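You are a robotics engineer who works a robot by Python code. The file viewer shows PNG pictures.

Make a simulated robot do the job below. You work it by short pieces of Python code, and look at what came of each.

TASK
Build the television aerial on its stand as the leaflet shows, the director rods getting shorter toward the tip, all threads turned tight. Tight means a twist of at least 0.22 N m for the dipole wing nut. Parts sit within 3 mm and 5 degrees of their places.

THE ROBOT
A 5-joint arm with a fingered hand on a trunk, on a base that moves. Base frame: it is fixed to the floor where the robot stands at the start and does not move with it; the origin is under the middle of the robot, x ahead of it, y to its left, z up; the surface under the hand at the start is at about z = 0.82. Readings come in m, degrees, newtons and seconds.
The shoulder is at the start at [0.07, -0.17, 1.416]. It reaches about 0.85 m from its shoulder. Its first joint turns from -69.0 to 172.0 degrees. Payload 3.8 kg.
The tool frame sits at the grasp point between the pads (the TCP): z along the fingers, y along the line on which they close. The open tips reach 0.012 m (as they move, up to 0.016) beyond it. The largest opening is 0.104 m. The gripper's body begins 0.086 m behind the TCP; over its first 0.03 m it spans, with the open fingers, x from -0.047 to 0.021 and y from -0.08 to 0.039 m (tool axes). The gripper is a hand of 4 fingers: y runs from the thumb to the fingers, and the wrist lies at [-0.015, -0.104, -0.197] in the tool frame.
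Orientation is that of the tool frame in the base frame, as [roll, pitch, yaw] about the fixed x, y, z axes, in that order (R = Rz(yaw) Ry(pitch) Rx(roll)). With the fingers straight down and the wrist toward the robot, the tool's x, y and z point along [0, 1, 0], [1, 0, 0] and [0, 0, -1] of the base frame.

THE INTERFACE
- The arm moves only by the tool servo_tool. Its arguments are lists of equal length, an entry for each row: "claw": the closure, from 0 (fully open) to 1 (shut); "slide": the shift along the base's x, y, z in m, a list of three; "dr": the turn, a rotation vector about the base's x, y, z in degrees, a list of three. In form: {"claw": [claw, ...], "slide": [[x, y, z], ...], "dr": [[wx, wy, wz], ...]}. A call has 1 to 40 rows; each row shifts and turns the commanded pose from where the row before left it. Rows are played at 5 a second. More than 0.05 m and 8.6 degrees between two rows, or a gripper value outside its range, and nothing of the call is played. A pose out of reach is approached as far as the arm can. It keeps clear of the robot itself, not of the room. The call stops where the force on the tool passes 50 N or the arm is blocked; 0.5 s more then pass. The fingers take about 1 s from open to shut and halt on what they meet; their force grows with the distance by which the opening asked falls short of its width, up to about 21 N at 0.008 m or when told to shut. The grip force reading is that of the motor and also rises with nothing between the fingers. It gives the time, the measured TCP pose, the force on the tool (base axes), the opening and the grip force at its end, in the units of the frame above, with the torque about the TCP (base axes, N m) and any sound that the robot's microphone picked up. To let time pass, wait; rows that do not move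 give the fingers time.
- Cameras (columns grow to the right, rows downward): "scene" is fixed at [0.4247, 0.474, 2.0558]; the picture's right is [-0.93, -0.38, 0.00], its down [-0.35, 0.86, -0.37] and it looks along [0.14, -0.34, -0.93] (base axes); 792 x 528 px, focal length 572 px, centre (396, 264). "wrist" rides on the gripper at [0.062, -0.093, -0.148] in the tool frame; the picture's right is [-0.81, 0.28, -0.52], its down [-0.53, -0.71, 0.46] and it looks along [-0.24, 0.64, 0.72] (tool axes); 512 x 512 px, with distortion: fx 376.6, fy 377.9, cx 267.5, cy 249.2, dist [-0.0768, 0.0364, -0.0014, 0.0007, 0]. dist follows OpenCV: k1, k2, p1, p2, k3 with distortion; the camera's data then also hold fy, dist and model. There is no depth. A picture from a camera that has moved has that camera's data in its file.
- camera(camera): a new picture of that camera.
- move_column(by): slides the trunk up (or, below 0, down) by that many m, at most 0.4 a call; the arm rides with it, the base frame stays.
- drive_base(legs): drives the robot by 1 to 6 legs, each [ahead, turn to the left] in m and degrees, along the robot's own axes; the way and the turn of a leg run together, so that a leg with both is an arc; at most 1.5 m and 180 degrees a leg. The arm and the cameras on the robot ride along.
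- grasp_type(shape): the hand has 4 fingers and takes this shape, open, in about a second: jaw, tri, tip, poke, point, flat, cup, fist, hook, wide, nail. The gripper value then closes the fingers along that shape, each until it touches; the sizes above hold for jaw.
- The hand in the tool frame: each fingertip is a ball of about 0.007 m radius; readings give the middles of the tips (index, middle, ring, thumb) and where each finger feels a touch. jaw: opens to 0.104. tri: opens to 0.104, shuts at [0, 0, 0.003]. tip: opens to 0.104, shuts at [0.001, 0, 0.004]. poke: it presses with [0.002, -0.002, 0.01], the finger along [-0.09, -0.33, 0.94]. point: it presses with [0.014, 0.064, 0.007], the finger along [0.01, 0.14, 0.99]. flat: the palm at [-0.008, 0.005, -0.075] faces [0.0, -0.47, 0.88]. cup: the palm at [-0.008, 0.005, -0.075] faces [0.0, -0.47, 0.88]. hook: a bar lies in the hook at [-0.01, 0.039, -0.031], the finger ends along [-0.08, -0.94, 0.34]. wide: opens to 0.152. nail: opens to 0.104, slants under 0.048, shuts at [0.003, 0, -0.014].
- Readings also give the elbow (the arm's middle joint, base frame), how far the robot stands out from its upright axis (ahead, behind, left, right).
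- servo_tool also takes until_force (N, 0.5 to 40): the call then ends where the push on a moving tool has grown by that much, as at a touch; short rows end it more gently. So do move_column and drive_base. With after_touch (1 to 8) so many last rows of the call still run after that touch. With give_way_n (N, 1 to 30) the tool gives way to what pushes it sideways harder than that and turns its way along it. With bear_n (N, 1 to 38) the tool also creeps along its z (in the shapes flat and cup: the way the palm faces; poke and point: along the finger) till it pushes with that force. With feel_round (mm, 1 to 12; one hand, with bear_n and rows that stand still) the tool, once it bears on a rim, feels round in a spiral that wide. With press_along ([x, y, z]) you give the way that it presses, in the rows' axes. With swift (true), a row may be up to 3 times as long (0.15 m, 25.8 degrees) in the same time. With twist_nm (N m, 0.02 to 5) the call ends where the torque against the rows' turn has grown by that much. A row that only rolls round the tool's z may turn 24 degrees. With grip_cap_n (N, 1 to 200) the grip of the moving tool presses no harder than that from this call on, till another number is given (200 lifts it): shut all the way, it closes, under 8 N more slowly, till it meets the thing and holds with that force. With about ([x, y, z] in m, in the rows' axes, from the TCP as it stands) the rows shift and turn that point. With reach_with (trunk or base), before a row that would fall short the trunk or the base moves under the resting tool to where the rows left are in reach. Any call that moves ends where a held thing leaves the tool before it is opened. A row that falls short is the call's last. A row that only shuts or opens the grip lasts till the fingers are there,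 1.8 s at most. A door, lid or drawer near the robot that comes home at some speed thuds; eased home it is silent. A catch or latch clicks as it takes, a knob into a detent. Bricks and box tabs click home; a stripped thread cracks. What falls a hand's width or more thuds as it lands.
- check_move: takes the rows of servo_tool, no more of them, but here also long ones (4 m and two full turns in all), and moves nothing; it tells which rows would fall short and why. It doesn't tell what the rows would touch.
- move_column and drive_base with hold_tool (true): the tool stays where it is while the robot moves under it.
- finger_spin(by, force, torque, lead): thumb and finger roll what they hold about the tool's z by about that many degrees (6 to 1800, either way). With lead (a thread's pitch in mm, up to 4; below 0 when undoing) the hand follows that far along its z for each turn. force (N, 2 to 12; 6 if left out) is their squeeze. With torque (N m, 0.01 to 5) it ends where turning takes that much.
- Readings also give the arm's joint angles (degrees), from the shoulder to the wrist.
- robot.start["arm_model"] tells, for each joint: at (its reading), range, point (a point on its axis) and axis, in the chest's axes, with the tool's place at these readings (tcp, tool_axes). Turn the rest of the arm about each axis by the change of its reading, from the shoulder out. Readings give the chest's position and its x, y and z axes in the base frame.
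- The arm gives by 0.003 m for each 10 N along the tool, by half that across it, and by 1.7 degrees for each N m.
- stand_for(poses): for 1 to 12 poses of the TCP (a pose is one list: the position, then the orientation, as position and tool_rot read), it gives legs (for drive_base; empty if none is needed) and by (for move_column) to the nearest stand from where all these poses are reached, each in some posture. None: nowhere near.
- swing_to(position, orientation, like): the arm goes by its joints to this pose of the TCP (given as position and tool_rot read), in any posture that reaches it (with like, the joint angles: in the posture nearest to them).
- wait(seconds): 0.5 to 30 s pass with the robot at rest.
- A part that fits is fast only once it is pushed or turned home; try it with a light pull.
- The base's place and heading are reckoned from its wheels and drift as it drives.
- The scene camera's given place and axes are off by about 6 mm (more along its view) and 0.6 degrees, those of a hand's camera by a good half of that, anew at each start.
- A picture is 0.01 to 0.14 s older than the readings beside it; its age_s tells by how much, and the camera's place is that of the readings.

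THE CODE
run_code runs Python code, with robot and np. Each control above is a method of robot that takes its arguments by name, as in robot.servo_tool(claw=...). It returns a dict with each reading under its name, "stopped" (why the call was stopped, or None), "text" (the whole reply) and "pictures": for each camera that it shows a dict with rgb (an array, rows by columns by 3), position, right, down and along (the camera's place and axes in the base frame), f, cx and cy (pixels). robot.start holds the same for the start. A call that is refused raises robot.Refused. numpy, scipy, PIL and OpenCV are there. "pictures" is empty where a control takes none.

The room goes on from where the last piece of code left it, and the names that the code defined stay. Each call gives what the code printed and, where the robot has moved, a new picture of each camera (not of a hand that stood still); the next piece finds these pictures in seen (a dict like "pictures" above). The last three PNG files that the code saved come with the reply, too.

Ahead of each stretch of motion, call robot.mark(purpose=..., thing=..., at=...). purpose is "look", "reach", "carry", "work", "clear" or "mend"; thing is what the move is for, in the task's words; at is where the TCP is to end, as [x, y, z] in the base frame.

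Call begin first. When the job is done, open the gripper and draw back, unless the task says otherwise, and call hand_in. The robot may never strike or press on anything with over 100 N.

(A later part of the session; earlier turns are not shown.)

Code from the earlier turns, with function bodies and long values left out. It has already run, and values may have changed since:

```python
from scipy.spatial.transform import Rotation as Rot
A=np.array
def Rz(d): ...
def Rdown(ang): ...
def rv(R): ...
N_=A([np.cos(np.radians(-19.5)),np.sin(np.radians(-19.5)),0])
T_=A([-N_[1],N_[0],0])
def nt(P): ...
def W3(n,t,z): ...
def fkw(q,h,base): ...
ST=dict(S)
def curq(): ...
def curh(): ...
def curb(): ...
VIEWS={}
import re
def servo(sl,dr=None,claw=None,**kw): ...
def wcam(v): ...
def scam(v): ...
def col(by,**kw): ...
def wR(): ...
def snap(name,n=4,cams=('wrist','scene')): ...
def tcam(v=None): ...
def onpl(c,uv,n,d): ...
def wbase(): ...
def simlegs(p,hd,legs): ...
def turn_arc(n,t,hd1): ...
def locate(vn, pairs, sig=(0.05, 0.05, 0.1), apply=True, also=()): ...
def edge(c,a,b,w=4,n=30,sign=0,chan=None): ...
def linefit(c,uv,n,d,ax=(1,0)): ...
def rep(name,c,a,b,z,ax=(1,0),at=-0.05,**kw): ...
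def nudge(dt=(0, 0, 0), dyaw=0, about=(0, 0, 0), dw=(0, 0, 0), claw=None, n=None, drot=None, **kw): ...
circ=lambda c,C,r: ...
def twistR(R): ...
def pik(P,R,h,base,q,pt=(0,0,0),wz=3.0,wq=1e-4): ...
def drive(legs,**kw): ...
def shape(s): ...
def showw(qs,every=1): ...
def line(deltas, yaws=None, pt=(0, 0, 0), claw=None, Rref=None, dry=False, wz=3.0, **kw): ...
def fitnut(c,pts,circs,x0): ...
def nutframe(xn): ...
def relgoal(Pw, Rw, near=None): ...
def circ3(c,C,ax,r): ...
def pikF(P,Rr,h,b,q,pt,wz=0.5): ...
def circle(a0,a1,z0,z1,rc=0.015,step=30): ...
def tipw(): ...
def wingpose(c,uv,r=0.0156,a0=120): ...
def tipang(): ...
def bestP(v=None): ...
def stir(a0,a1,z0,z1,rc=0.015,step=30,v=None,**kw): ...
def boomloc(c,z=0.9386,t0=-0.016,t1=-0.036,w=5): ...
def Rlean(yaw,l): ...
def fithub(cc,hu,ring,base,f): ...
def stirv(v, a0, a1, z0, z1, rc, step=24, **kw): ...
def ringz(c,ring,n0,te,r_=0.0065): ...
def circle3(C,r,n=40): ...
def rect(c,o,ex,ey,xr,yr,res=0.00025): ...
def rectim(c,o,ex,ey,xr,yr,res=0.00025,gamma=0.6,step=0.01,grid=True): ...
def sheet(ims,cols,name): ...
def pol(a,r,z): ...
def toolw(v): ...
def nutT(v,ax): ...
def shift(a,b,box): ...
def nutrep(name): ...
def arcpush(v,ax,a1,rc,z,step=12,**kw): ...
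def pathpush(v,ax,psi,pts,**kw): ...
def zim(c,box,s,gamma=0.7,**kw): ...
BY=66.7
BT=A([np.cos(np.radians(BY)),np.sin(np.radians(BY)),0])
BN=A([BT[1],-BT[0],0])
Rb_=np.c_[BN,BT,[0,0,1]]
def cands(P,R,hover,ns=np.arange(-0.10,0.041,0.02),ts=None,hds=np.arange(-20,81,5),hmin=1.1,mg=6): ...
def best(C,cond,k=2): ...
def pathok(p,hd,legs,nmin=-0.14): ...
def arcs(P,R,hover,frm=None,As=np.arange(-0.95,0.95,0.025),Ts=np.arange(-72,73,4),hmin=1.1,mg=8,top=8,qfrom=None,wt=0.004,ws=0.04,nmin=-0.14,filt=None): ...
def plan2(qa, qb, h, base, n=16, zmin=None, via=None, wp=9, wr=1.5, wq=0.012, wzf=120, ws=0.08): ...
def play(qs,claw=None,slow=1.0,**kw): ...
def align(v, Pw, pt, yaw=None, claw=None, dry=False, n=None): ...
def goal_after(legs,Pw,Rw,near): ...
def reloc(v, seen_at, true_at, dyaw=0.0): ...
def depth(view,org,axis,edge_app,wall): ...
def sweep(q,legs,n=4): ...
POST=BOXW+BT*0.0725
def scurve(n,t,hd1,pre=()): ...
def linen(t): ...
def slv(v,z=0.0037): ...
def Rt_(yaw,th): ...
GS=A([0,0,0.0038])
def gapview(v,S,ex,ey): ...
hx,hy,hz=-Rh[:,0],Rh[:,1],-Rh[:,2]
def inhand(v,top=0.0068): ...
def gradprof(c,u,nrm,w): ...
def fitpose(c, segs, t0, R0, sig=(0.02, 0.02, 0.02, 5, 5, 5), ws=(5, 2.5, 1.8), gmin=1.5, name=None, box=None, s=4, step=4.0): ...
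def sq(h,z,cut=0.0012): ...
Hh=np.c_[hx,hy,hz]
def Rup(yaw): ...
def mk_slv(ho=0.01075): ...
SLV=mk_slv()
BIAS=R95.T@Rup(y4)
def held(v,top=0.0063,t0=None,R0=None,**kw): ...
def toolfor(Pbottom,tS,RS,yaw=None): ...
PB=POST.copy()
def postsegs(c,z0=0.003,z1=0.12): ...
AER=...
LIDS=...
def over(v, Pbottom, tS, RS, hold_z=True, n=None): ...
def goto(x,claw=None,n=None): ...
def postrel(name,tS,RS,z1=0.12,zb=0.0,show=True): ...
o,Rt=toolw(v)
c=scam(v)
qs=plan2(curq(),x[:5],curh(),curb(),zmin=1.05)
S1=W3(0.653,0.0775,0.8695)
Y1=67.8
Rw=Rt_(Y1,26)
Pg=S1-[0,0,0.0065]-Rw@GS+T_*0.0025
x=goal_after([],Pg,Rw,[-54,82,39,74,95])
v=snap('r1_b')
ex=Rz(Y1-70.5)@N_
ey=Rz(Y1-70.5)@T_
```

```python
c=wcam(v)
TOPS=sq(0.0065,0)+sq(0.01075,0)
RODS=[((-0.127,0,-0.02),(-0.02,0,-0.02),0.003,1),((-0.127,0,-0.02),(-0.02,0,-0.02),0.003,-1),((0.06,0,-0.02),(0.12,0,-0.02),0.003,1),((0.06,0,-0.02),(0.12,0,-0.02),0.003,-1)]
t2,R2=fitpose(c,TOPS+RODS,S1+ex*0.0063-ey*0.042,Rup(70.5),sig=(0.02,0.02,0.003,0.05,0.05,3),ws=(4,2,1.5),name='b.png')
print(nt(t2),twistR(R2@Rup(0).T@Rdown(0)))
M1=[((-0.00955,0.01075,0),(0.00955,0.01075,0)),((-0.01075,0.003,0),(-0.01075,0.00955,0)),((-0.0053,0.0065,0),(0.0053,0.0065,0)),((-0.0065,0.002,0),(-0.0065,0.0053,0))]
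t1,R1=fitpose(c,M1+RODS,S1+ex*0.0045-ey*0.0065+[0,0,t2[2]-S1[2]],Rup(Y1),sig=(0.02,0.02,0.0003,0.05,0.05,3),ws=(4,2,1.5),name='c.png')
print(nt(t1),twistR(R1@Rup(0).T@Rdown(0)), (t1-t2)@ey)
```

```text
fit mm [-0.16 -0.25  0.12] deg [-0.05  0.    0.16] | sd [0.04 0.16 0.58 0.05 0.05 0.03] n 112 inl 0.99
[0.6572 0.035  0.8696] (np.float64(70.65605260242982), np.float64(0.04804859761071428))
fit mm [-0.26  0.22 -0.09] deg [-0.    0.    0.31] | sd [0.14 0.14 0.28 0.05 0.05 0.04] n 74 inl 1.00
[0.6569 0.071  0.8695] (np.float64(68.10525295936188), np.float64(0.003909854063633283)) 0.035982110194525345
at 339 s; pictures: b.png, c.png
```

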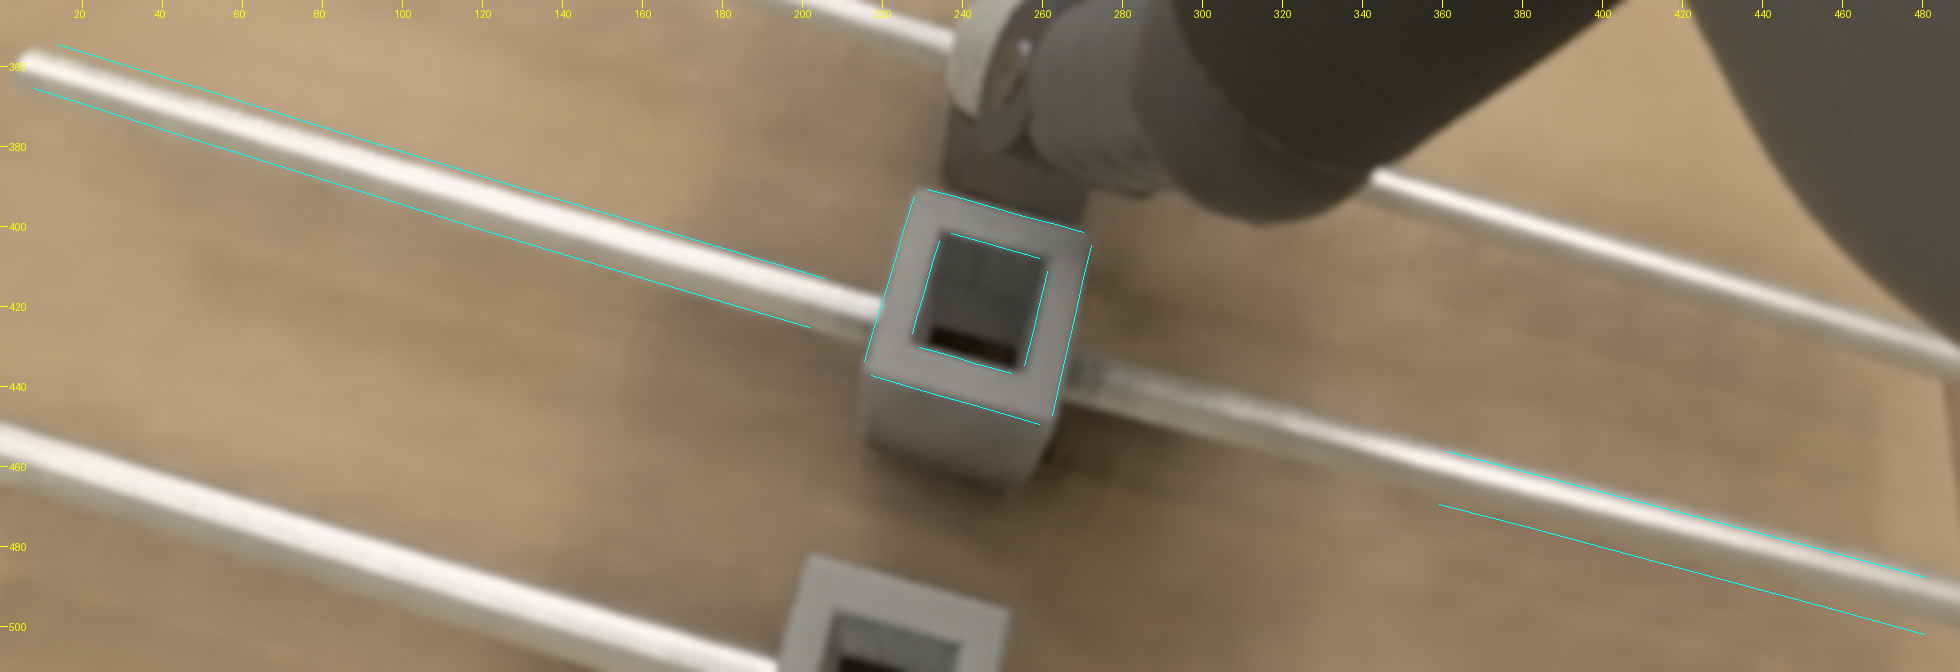

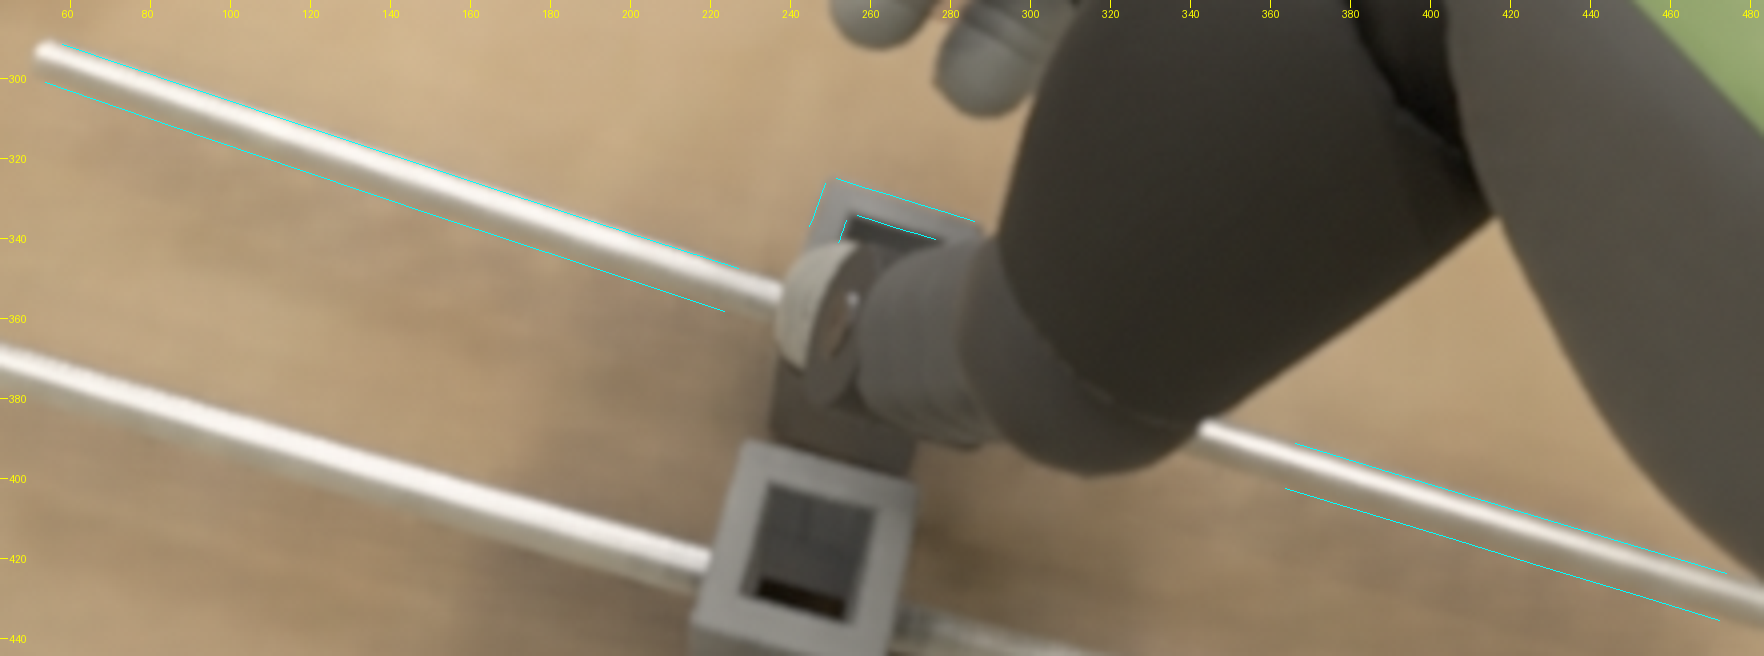

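```python
S2=W3(0.653,0.041,0.8695)
dS=S2-t2; dS[2]=0; reloc(v,t2,S2); S1=t1+dS; Y1=68.1; ex=Rz(Y1-70.5)@N_; ey=Rz(Y1-70.5)@T_
def thumbshift(v,S,ex,ey,off=0.0174):
    o,Rt=toolw(v); F=A(ST['fingertips'])[[0,1,3]]@Rt.T+o; D=(F-S)@np.c_[ex,ey,[0,0,1]]
    d=-ex*(D[0,0]+D[1,0]+2*D[2,0])/4+ey*(-off-D[2,1]); print('tips',D.round(4).tolist(),'shift',(d@np.c_[ex,ey]).round(4),'yaw',twistR(Rt)); return d,D
d,D=thumbshift(v,S1,ex,ey)
rise=nudge(dw=d); print('rise',rise)
v=snap('r1_c'); c=wcam(v)
t2,R2=fitpose(c,TOPS+RODS,S2,Rup(70.6),sig=(0.02,0.02,0.003,0.05,0.05,3),ws=(4,2,1.5))
reloc(v,t2,S2); d,D=thumbshift(v,S1+[0,0,t2[2]-S2[2]],ex,ey)
```

```text
base now [ 0.0013 -0.0883] 66.3
tips [[-0.0111, 0.0283, 0.0176], [0.005, 0.029, 0.0092], [-0.0037, -0.0138, 0.0144]] shift [ 0.0034 -0.0036] yaw (np.float64(67.8062099561396), np.float64(26.079419946095296))
stop: None | P [ 0.6427 -0.1343  0.8896] nt [0.6507 0.0879 0.8896] rpy [-179.7, -26.1, 158.0] F [0.2, -0.2, -0.4] T [0.03, 0.03, 0.0] gap 0.0279 gf 0.1
   q [-53.8  82.2  39.5  72.3  96.7] h 1.2574 base [-0.031, -0.0793, 66.3] clk 340.0
    {"joints allow a turn about the tool's z of": [0.0, 0.0]}
rise 0.0038781936093097436
fit mm [-0.94  0.29  0.03] deg [-0.04  0.    0.16] | sd [0.05 0.18 0.62 0.05 0.05 0.03] n 107 inl 1.00
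base now [ 0.0027 -0.0884] 66.3
tips [[-0.0087, 0.024, 0.0207], [0.0074, 0.0248, 0.0122], [-0.0012, -0.018, 0.0174]] shift [0.0009 0.0006] yaw (np.float64(67.92898161374892), np.float64(26.146287763313794))
at 340 s; pictures: scene, wrist
```

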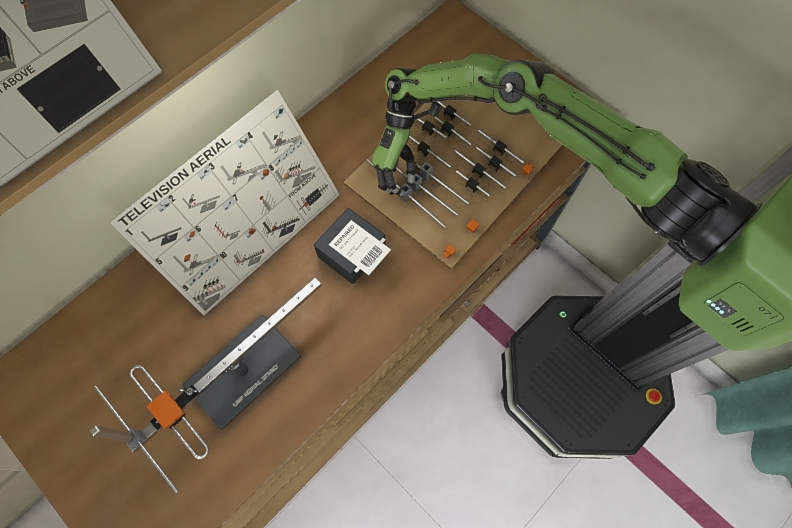

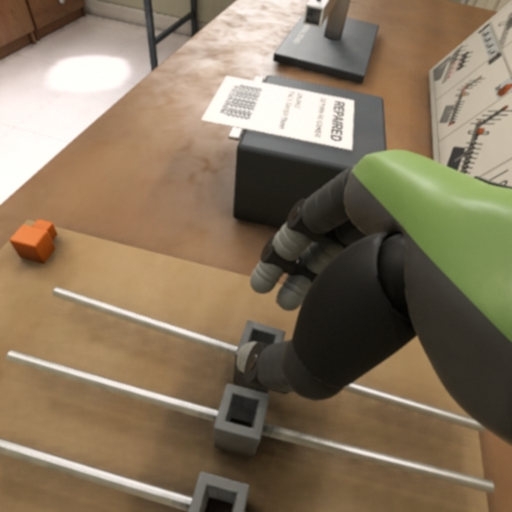

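```python
r=col(-0.024,until_force=2.5)
v=snap('r1_d'); gapview(v,S1,ex,ey)
```

```text
stop: None | P [ 0.6418 -0.1361  0.8652] nt [0.6504 0.0859 0.8652] rpy [-179.6, -25.8, 157.8] F [0.5, 0.4, -0.5] T [0.03, -0.02, -0.01] gap 0.0279 gf 0.1
   q [-53.8  82.1  39.7  71.9  96.6] h 1.2344 base [-0.031, -0.0793, 66.3] clk 342.0
tips rel sleeve top [[-0.0066, 0.024, -0.0036], [0.0095, 0.0247, -0.012], [0.0007, -0.018, -0.0067]]
at 342 s; pictures: scene, wrist, a.png
```

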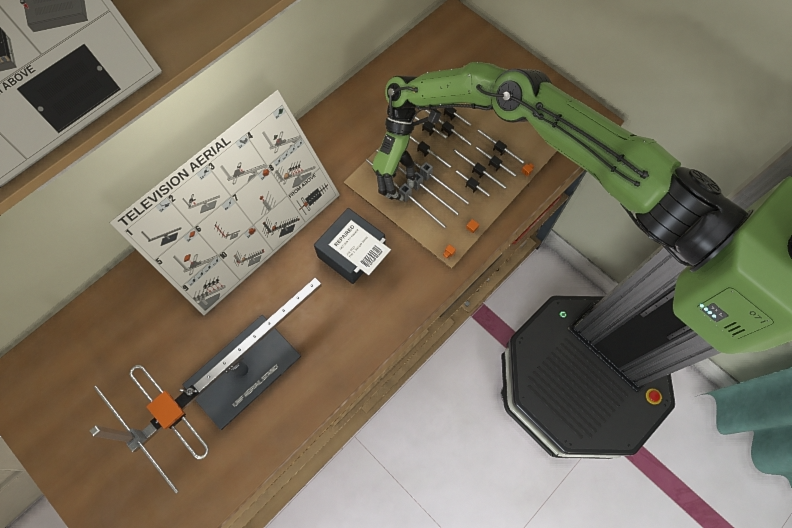

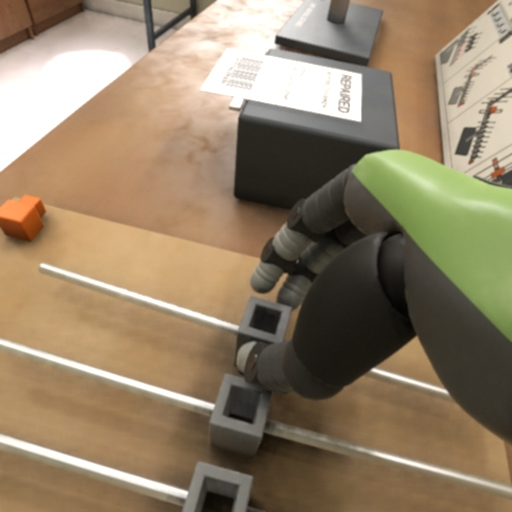

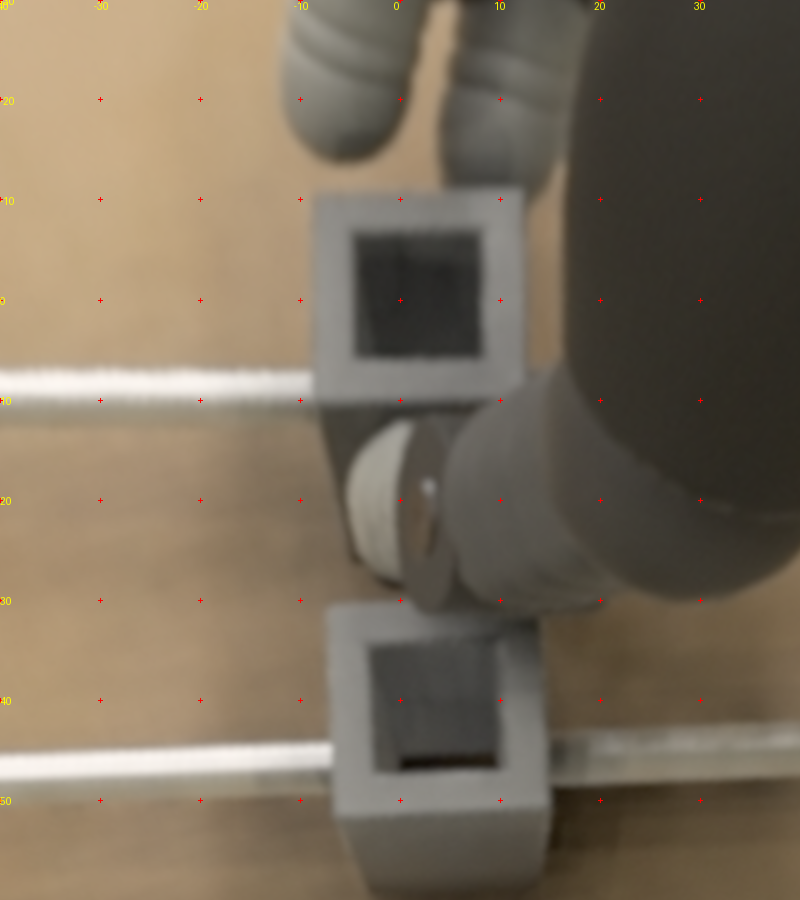

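```python
r=servo([[0,0,0]]*3,claw=[0.82,1,1],grip_cap_n=12)
print(ST['fingertips'],ST['touch'])
v=snap('r1_e'); gapview(v,S1,ex,ey); tS,RS=held(v)
```

```text
stop: None | P [ 0.6415 -0.136   0.8651] nt [0.6501 0.0859 0.8651] rpy [-179.8, -25.8, 157.9] F [0.4, 0.4, -0.8] T [-0.01, 0.01, -0.03] gap 0.0227 gf 11.9
   q [-53.8  82.1  39.7  71.9  96.6] h 1.2345 base [-0.031, -0.0793, 66.3] clk 343.5
    {'mean force': [0.03, -0.09, 0.1], 'touch': [[0.0092, 0.0118, 0.0029], [-0.0081, 0.0118, 0.0022], None, [0.0002, -0.0102, 0.0023]], "joints allow a turn about the tool's z of": [0.0, 0.0]}
[[0.0096, 0.017, 0.0031], [-0.0085, 0.0174, 0.0033], [-0.0252, -0.0062, -0.0645], [-0.0002, -0.015, 0.0019]] [[0.0092, 0.0118, 0.0029], [-0.0081, 0.0118, 0.0022], None, [0.0002, -0.0102, 0.0023]]
tips rel sleeve top [[-0.0074, 0.0206, -0.0028], [0.0088, 0.0209, -0.0109], [0.0017, -0.0114, -0.0059]]
fit mm [0.31 1.92 0.02] deg [-4.23 -2.62 -1.92] | sd [0.07 0.13 0.19 0.25 0.4  0.24] n 96 inl 0.82
   in hand: top [0.3 1.9 6.3] tilt [-3.6 -1.8 -2.2]
at 344 s; pictures: scene, wrist, a.png
```

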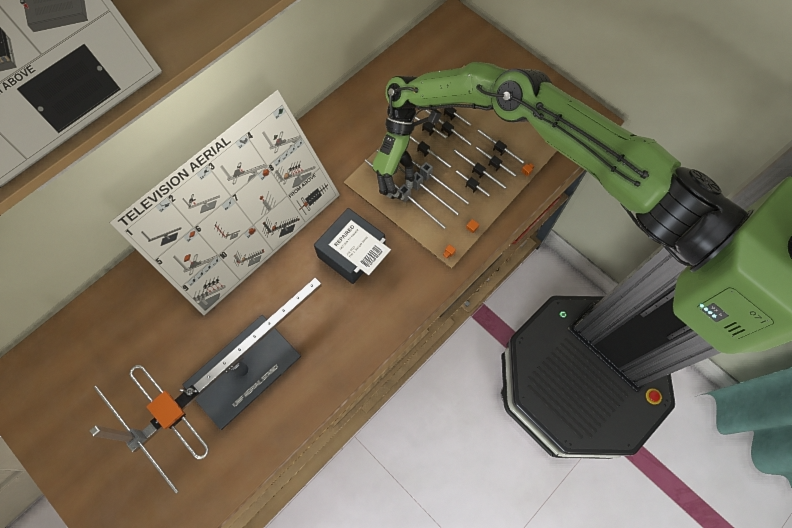

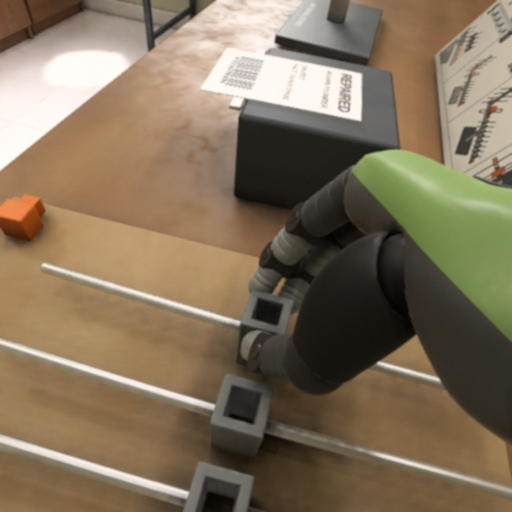

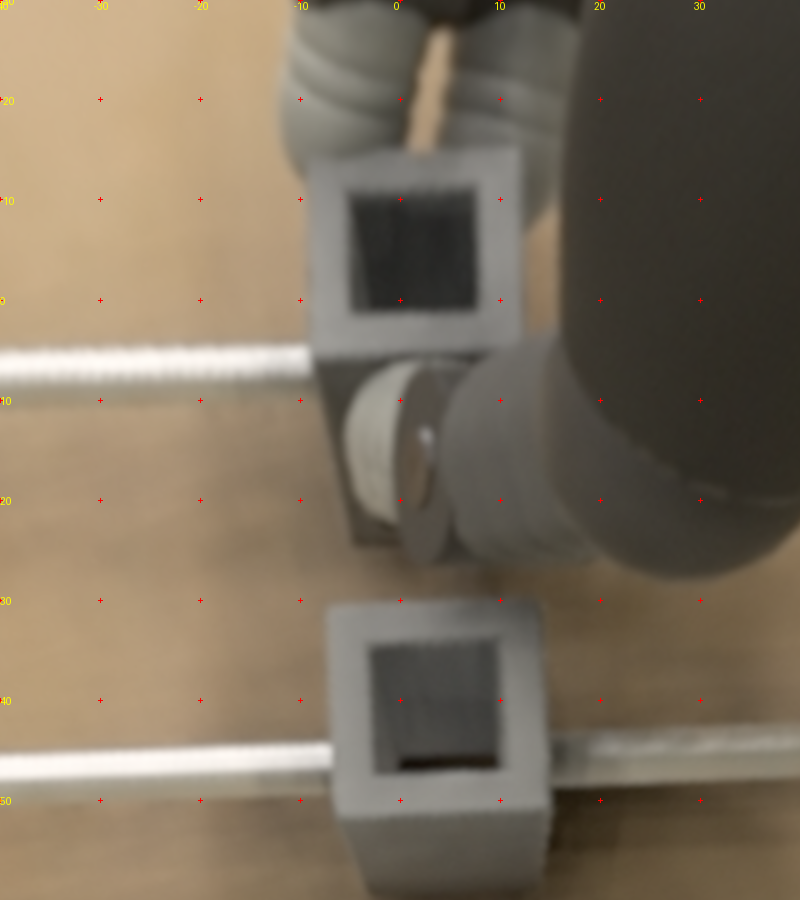

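```python
Pw,Rw=toolfor(POST+[0,0,0.012],tS,RS)
robot.mark(purpose='carry',thing='reflector rod',at=Pw.tolist())
r=col(1.447-curh())
v=snap('r1_f'); print(ST['fingertips'],ST['touch']); tS,RS=held(v,name='b.png'); inhand(v)
```

```text
stop: None | P [ 0.6407 -0.1357  1.0781] nt [0.6492 0.086  1.0781] rpy [-179.6, -26.3, 157.9] F [0.7, 0.7, -0.1] T [0.01, 0.0, 0.0] gap 0.0206 gf 11.9
   q [-53.8  82.2  39.5  72.3  96.7] h 1.4455 base [-0.031, -0.0793, 66.3] clk 346.5
    {'touch': [[0.0088, 0.0124, 0.003], [-0.0083, 0.0123, 0.0027], None, [0.0009, -0.0099, 0.0035]]}
[[0.0096, 0.017, 0.0031], [-0.0091, 0.0166, 0.0036], [-0.0249, -0.0037, -0.0667], [-0.0003, -0.0164, 0.0018]] [[0.0088, 0.0124, 0.003], [-0.0083, 0.0123, 0.0027], None, [0.0009, -0.0099, 0.0035]]
fit mm [ 0.54  1.3  -0.06] deg [-0.44 -1.06 -0.46] | sd [0.06 0.13 0.19 0.27 0.38 0.21] n 94 inl 0.86
   in hand: top [0.5 1.3 6.2] tilt [ 0.2 -0.2 -0.7]
at 346 s; pictures: scene, wrist, b.png, a.png
```

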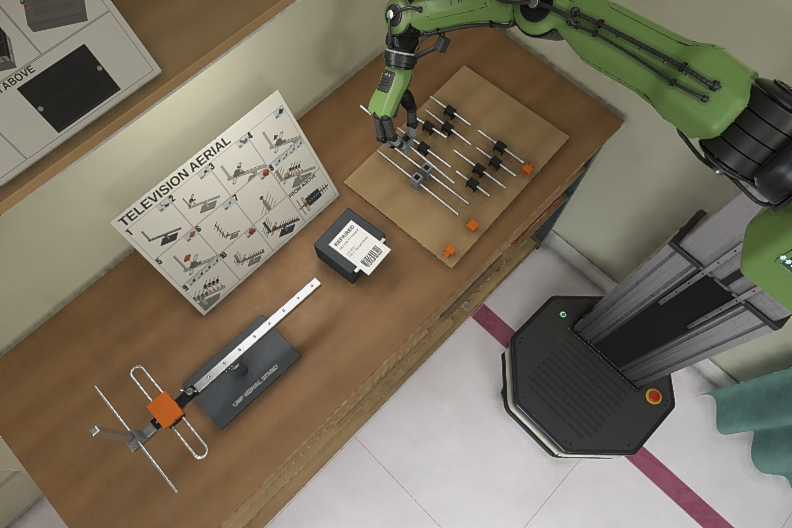

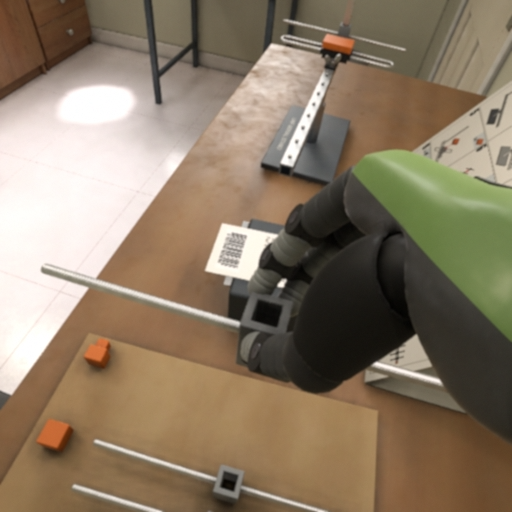

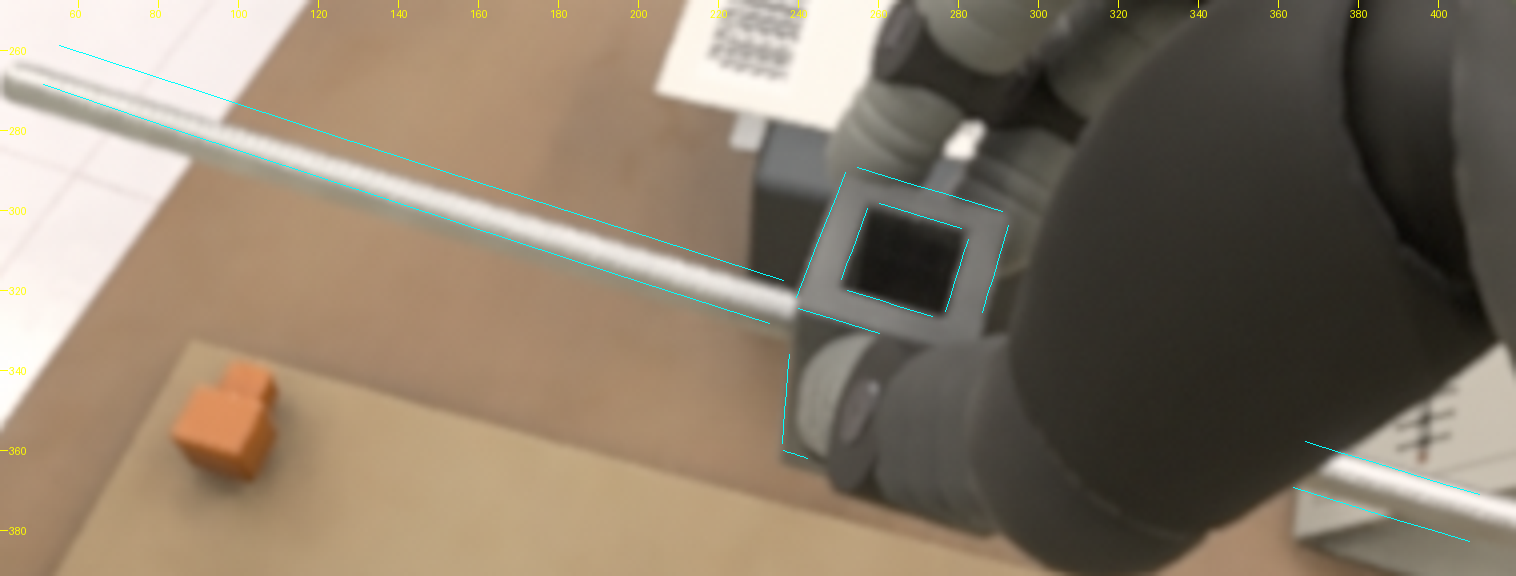

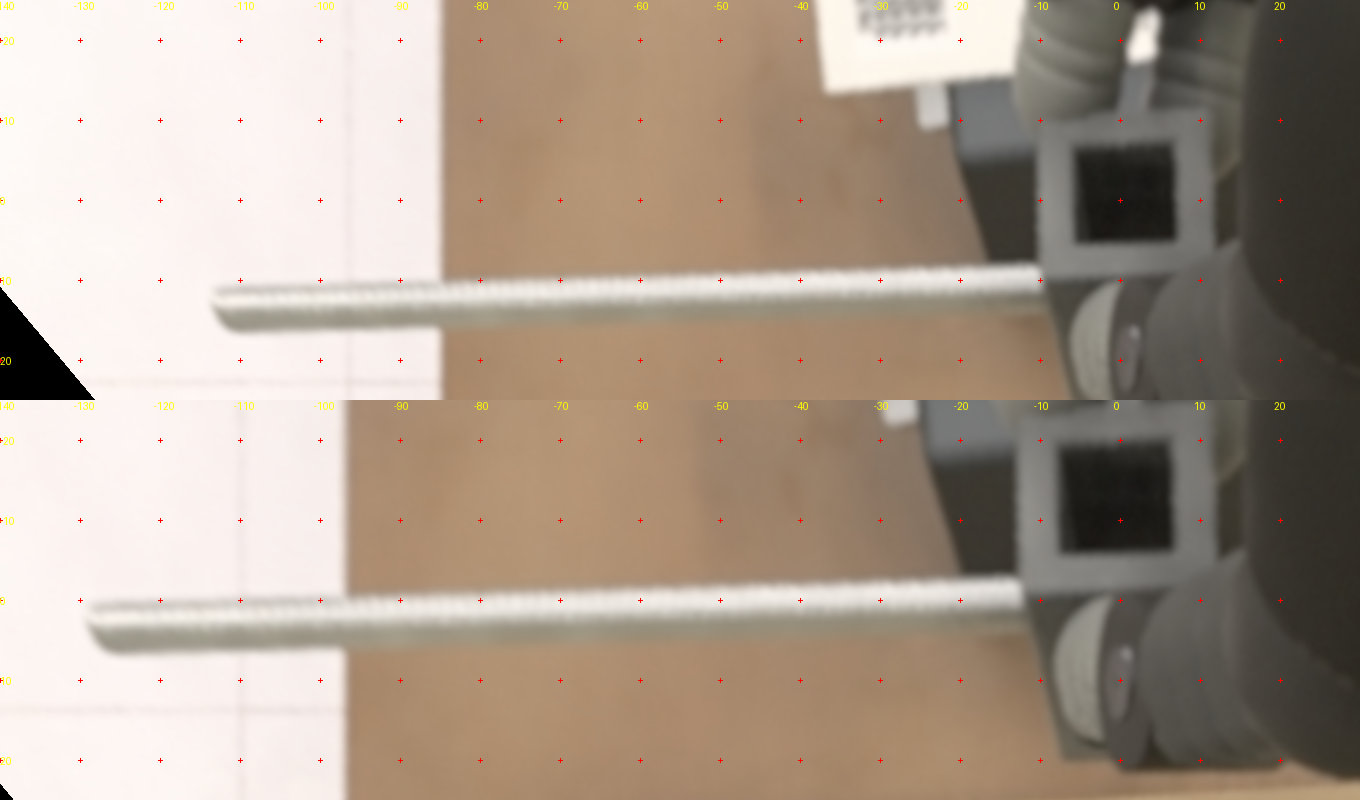

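```python
def held2(v,**kw):
    best=None
    import io,contextlib
    res=[]
    for yz in (-3,-1.5,0,1.5,3):
        for rx in (-2,0,2):
            buf=io.StringIO()
            with contextlib.redirect_stdout(buf): t,R=held(v,R0=Hh@Rot.from_euler('xyz',[rx,0,yz],degrees=True).as_matrix())
            s=buf.getvalue(); inl=float(re.search(r'inl ([\d.]+)',s).group(1)); n=int(re.search(r' n (\d+)',s).group(1)); res.append((inl*n,s,t,R))
    res.sort(key=lambda z:-z[0])
    for z in res[:4]: print(round(z[0]),z[1].splitlines()[-1])
    return held(v,t0=res[0][2],R0=res[0][3],**kw)
tS,RS=held2(v,name='b.png')
```

```text
91    in hand: top [0.5 1.1 6.3] tilt [-3.  -0.9  0.2]
89    in hand: top [0.5 1.2 6.2] tilt [-2.8 -0.8  0.3]
88    in hand: top [0.5 1.2 6.3] tilt [-3.2 -0.9  0.2]
88    in hand: top [0.5 1.1 6.3] tilt [-3.2 -0.9  0.1]
fit mm [ 0.   -0.01  0.01] deg [-0.23 -0.07 -0.1 ] | sd [0.06 0.15 0.19 0.24 0.35 0.22] n 101 inl 0.87
   in hand: top [0.5 1.1 6.3] tilt [-3.2 -0.9  0.1]
at 346 s; pictures: b.png
```

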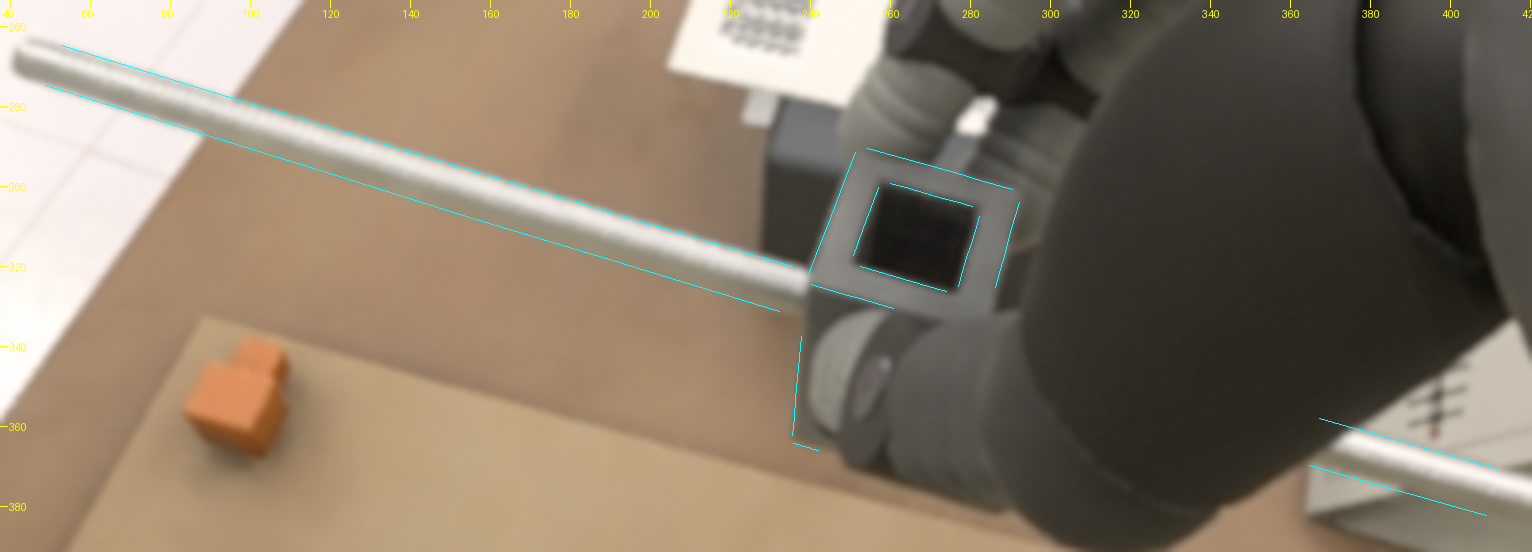

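```python
ims=[]
for nm in ('r1_d','r1_e','r1_f','r0_open'):
    vv=VIEWS[nm]; tc=tcam(vv)
    t_,R_=held2(vv) if nm in('r1_e','r1_f','r0_open') else held(vv,t0=GS+hz*0.007-hy*0.0025)
    o,Rt=toolw(vv); print(nm,'world tilt',(np.degrees(rv(Rt@R_@Rup(BY).T))@Rb_).round(1))
    R_=R_@BIAS.T
    ims.append(rectim(tc,t_+R_@A([0,-0.01075,0]),R_[:,0],-R_[:,2],(-0.03,0.012),(-0.005,0.05),0.00008,gamma=0.6,step=0.005))
sheet(ims,4,'a.png'); print(np.degrees(rv(BIAS)))
```

```text
fit mm [ 0.57 -0.27 -0.06] deg [-0.89 -3.52 -1.39] | sd [0.07 0.12 0.19 0.22 0.42 0.22] n 102 inl 0.97
   in hand: top [ 0.6 -2.8  6.9] tilt [-0.2 -2.7 -1.6]
r1_d world tilt [-0.5 -2.8 -0.6]
93    in hand: top [0.3 2.  6.2] tilt [-3.6 -1.2  0.3]
91    in hand: top [0.3 2.  6.3] tilt [-3.6 -1.2  0.3]
91    in hand: top [0.3 2.  6.3] tilt [-3.5 -1.2  0.3]
91    in hand: top [0.3 2.  6.3] tilt [-3.6 -1.2  0.3]
fit mm [ 0.    0.02 -0.02] deg [-0.01  0.01  0.  ] | sd [0.07 0.15 0.19 0.23 0.36 0.23] n 101 inl 0.90
   in hand: top [0.3 2.1 6.2] tilt [-3.6 -1.2  0.3]
r1_e world tilt [-3.9 -1.2  1.4]
91    in hand: top [0.5 1.1 6.3] tilt [-3.  -0.9  0.2]
89    in hand: top [0.5 1.2 6.2] tilt [-2.8 -0.8  0.3]
88    in hand: top [0.5 1.2 6.3] tilt [-3.2 -0.9  0.2]
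88    in hand: top [0.5 1.1 6.3] tilt [-3.2 -0.9  0.1]
fit mm [ 0.   -0.01  0.01] deg [-0.23 -0.07 -0.1 ] | sd [0.06 0.15 0.19 0.24 0.35 0.22] n 101 inl 0.87
   in hand: top [0.5 1.1 6.3] tilt [-3.2 -0.9  0.1]
r1_f world tilt [-3.5 -0.8  1.4]
77    in hand: top [-1.4  1.1  6.2] tilt [1.8 1.1 0.1]
73    in hand: top [-1.3  0.6  6.3] tilt [-3.1  0.1 -2.1]
72    in hand: top [-1.4  1.1  6.2] tilt [1.9 1.  0.1]
71    in hand: top [-1.4  1.1  6.3] tilt [1.9 1.9 0.5]
fit mm [ 0.05 -0.11 -0.  ] deg [-1.31  0.42 -0.19] | sd [0.08 0.12 0.2  0.24 0.4  0.22] n 85 inl 0.78
   in hand: top [-1.3  1.   6.2] tilt [ 0.5  1.5 -0.1]
r0_open world tilt [ 1.8  0.3 -0.1]
[ 0.6452  0.8163 -0.2549]
at 346 s; pictures: none, as the robot has not moved
```

View /workdir/runs/start0/a.png

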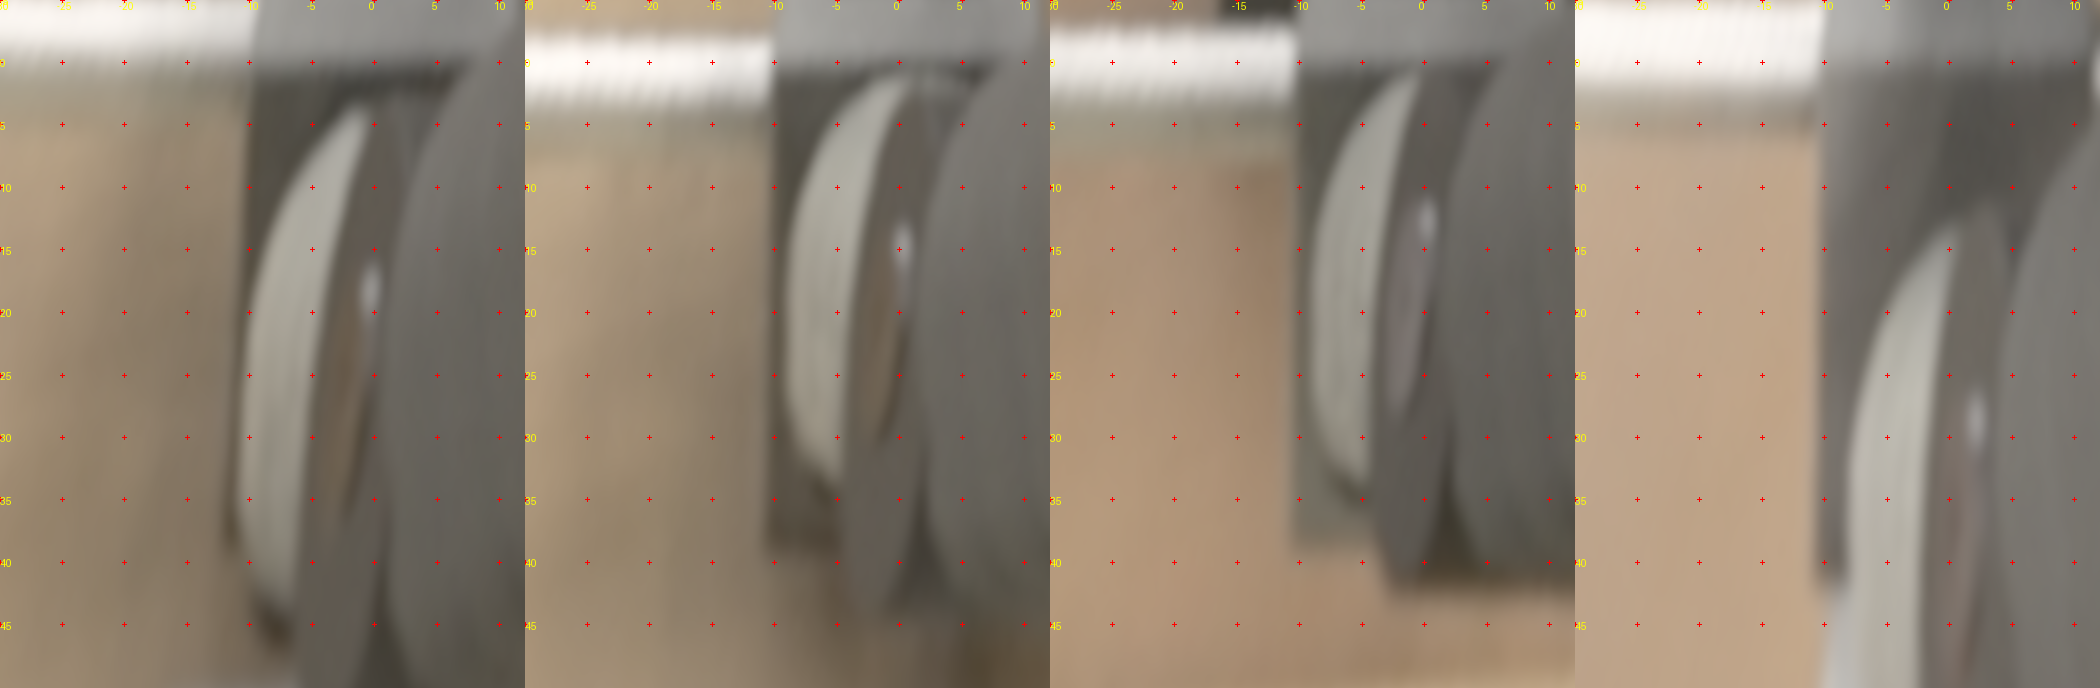

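```python
RS=Hh@Rot.from_euler('xyz',[-2.6,-0.7,0.2],degrees=True).as_matrix()
Pw,Rw=toolfor(POST+[0,0,0.012],tS,RS)
for a in (0.53,0.55,0.57):
    print(a,goal_after([[a,0]],Pw,Rw,[-45.5,100.5,57,53,115.5]).round(3),nt(simlegs(*wbase(),[[a,0]])[0]))
print(curh(),nt(Pw))
```

```text
0.53 [-42.551 102.089  55.445  56.248 119.678   1.408] [0.0411 0.4405 0.    ]
0.55 [-43.883  98.772  56.903  54.548 116.113   1.44 ] [0.0426 0.4605 0.    ]
0.57 [-45.076  95.749  57.801  53.5   112.866   1.466] [0.044  0.4804 0.    ]
1.4455 [0.6513 0.8343 1.1586]
at 346 s; pictures: none, as the robot has not moved
```

```python
legs=[[0.552,0]]
x=goal_after(legs,Pw,Rw,[-45.5,100.5,57,53,115.5])
r=play(plan2(curq(),x[:5],curh(),curb(),zmin=1.07))
r=drive(legs)
v=snap('r1_g'); t_,R_=held2(v)
c=wcam(v); o,Rt=toolw(v)
sheet([rectim(c,PB+[0,0,0.04],BN,-BT,(-0.05,0.05),(-0.03,0.07),0.00012,gamma=0.7)],1,'a.png')
```

```text
stop: None | P [0.6666 0.069  1.1632] nt [0.6053 0.2876 1.1632] rpy [177.2, -26.9, 158.1] F [0.5, 0.5, -0.2] T [-0.05, 0.0, -0.01] gap 0.0197 gf 12.0
   q [-44.   98.7  56.8  54.8 116. ] h 1.4456 base [-0.031, -0.0793, 66.3] clk 348.7
    {'touch': [[0.0077, 0.0114, 0.0027], [-0.0093, 0.0109, 0.0026], None, [0.0001, -0.011, 0.0027]], "joints allow a turn about the tool's z of": [0.0, 0.0]}
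stop: None | P [0.8896 0.5588 1.1622] nt [0.652  0.8237 1.1622] rpy [177.3, -26.8, 157.2] F [0.3, 0.6, -1.2] T [0.0, -0.05, -0.02] gap 0.0197 gf 12.5
   q [-44.   98.6  56.8  54.8 116. ] h 1.446 base [0.1866, 0.4156, 65.5] clk 351.6
    {'touch': [[0.0081, 0.0123, 0.0032], [-0.0102, 0.0109, 0.0025], None, [0.0003, -0.0112, 0.0024]]}
   base by wheels [0.044  0.4563] hd 65.5 | by command [0.043  0.4621] hd 66.3
97    in hand: top [0.6 0.7 6.2] tilt [-1.6  0.7 -1.5]
97    in hand: top [0.6 0.7 6.2] tilt [-1.6  0.8 -1.5]
97    in hand: top [0.6 0.7 6.2] tilt [-1.6  0.8 -1.5]
97    in hand: top [0.7 0.6 6.3] tilt [-1.5  0.7 -1.5]
fit mm [-0.01  0.04 -0.07] deg [-0.    0.02  0.01] | sd [0.07 0.14 0.19 0.23 0.37 0.22] n 102 inl 0.95
   in hand: top [0.6 0.7 6.1] tilt [-1.6  0.8 -1.5]
at 352 s; pictures: scene, wrist, a.png
```

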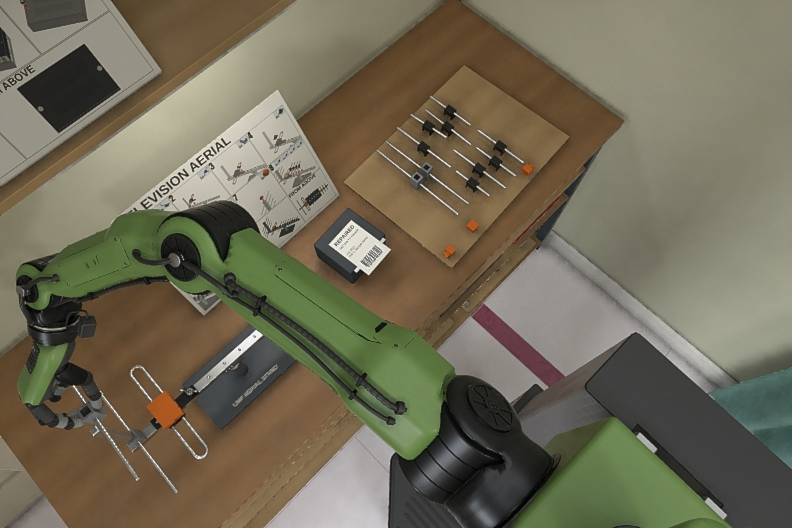

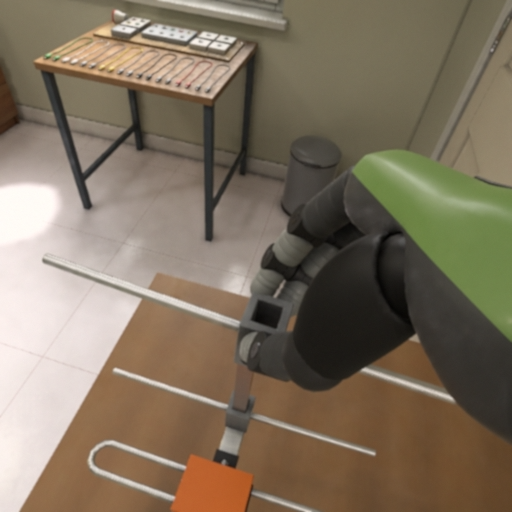

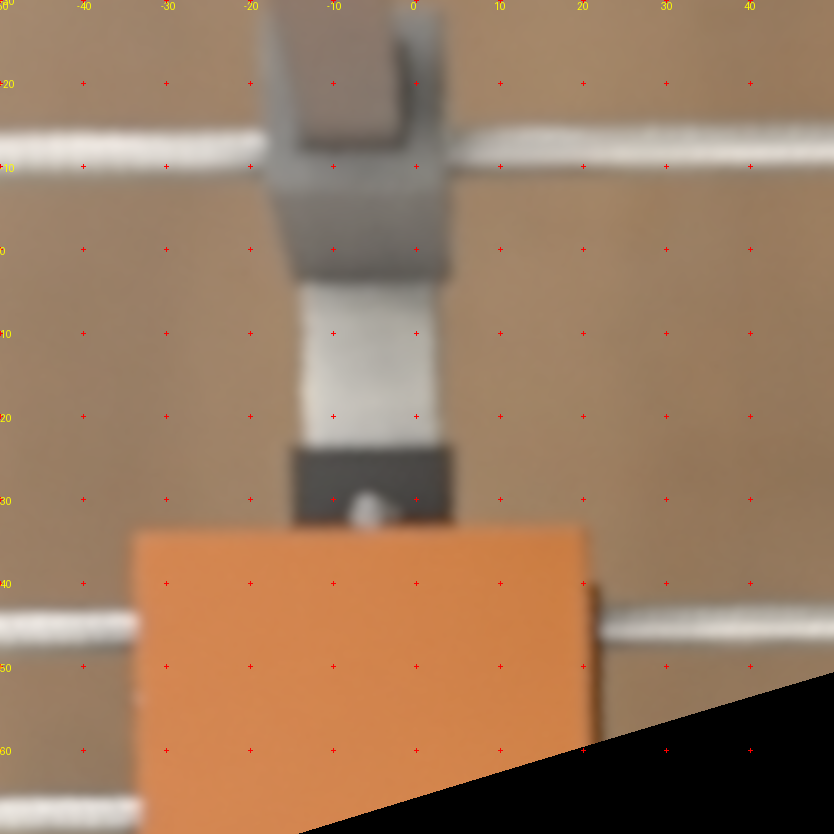

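```python
def aer2(c,k,z1=0.12):
    M=[((0.009,-0.032,0),(0.009,-0.014,0)),((-0.009,-0.032,0),(-0.009,-0.014,0)),((-0.008,-0.0345,0.004),(0.008,-0.0345,0.004)),((-0.008,-0.01075,0),(0.008,-0.01075,0))]+LIDS
    z=0.02+0.04*(k-1)
    M+=[((-0.125,0,z),(-0.02,0,z),0.003,s) for s in (1,-1)]+[((0.02,0,z),(0.125,0,z),0.003,s) for s in (1,-1)]
    if z1>0.04*k+0.01: M+=postsegs(c,z0=0.04*k+0.003,z1=z1)
    return M
def postrel2(v,tS,RS,k,t0=None,z1=0.12,name='b.png'):
    c=wcam(v); o,Rt=toolw(v); bot=o+Rt@(tS+RS@A([0,0,-0.04]))
    t_,R_=fitpose(c,aer2(c,k,z1),PB if t0 is None else t0,Rup(BY),sig=(0.02,0.02,0.0003,0.05,0.05,1),ws=(5,3,2,1.5),step=2.5,name=name)
    d=(bot-t_-[0,0,POST[2]-PB[2]])@Rb_; print('sleeve bottom rel post top',(d*1000).round(1),'tilt',(np.degrees(rv(Rt@RS@R_.T))@Rb_).round(1))
    return t_,R_,d
tS,RS=t_,R_
postrel2(VIEWS['r0_up'],A([0.0034,0,-0.0015]),Hh,1,z1=0.11,name='c.png')
tp,Rp,d=postrel2(v,tS,RS,1,t0=PB-BN*0.0075+BT*0.018,z1=0.095)
```

```text
fit mm [-0.14  2.33 -0.36] deg [-0.02  0.02 -0.1 ] | sd [0.08 0.09 0.28 0.05 0.05 0.06] n 134 inl 0.96
sleeve bottom rel post top [  1.   1. -10.] tilt [ 1.3 -1.2  0.1]
fit mm [-0.7   2.01 -0.14] deg [-0.02  0.    0.5 ] | sd [0.09 0.12 0.29 0.05 0.05 0.06] n 137 inl 1.00
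sleeve bottom rel post top [  9.  -22.9  16.1] tilt [ 0.8  1.6 -2. ]
at 352 s; pictures: c.png, b.png
```

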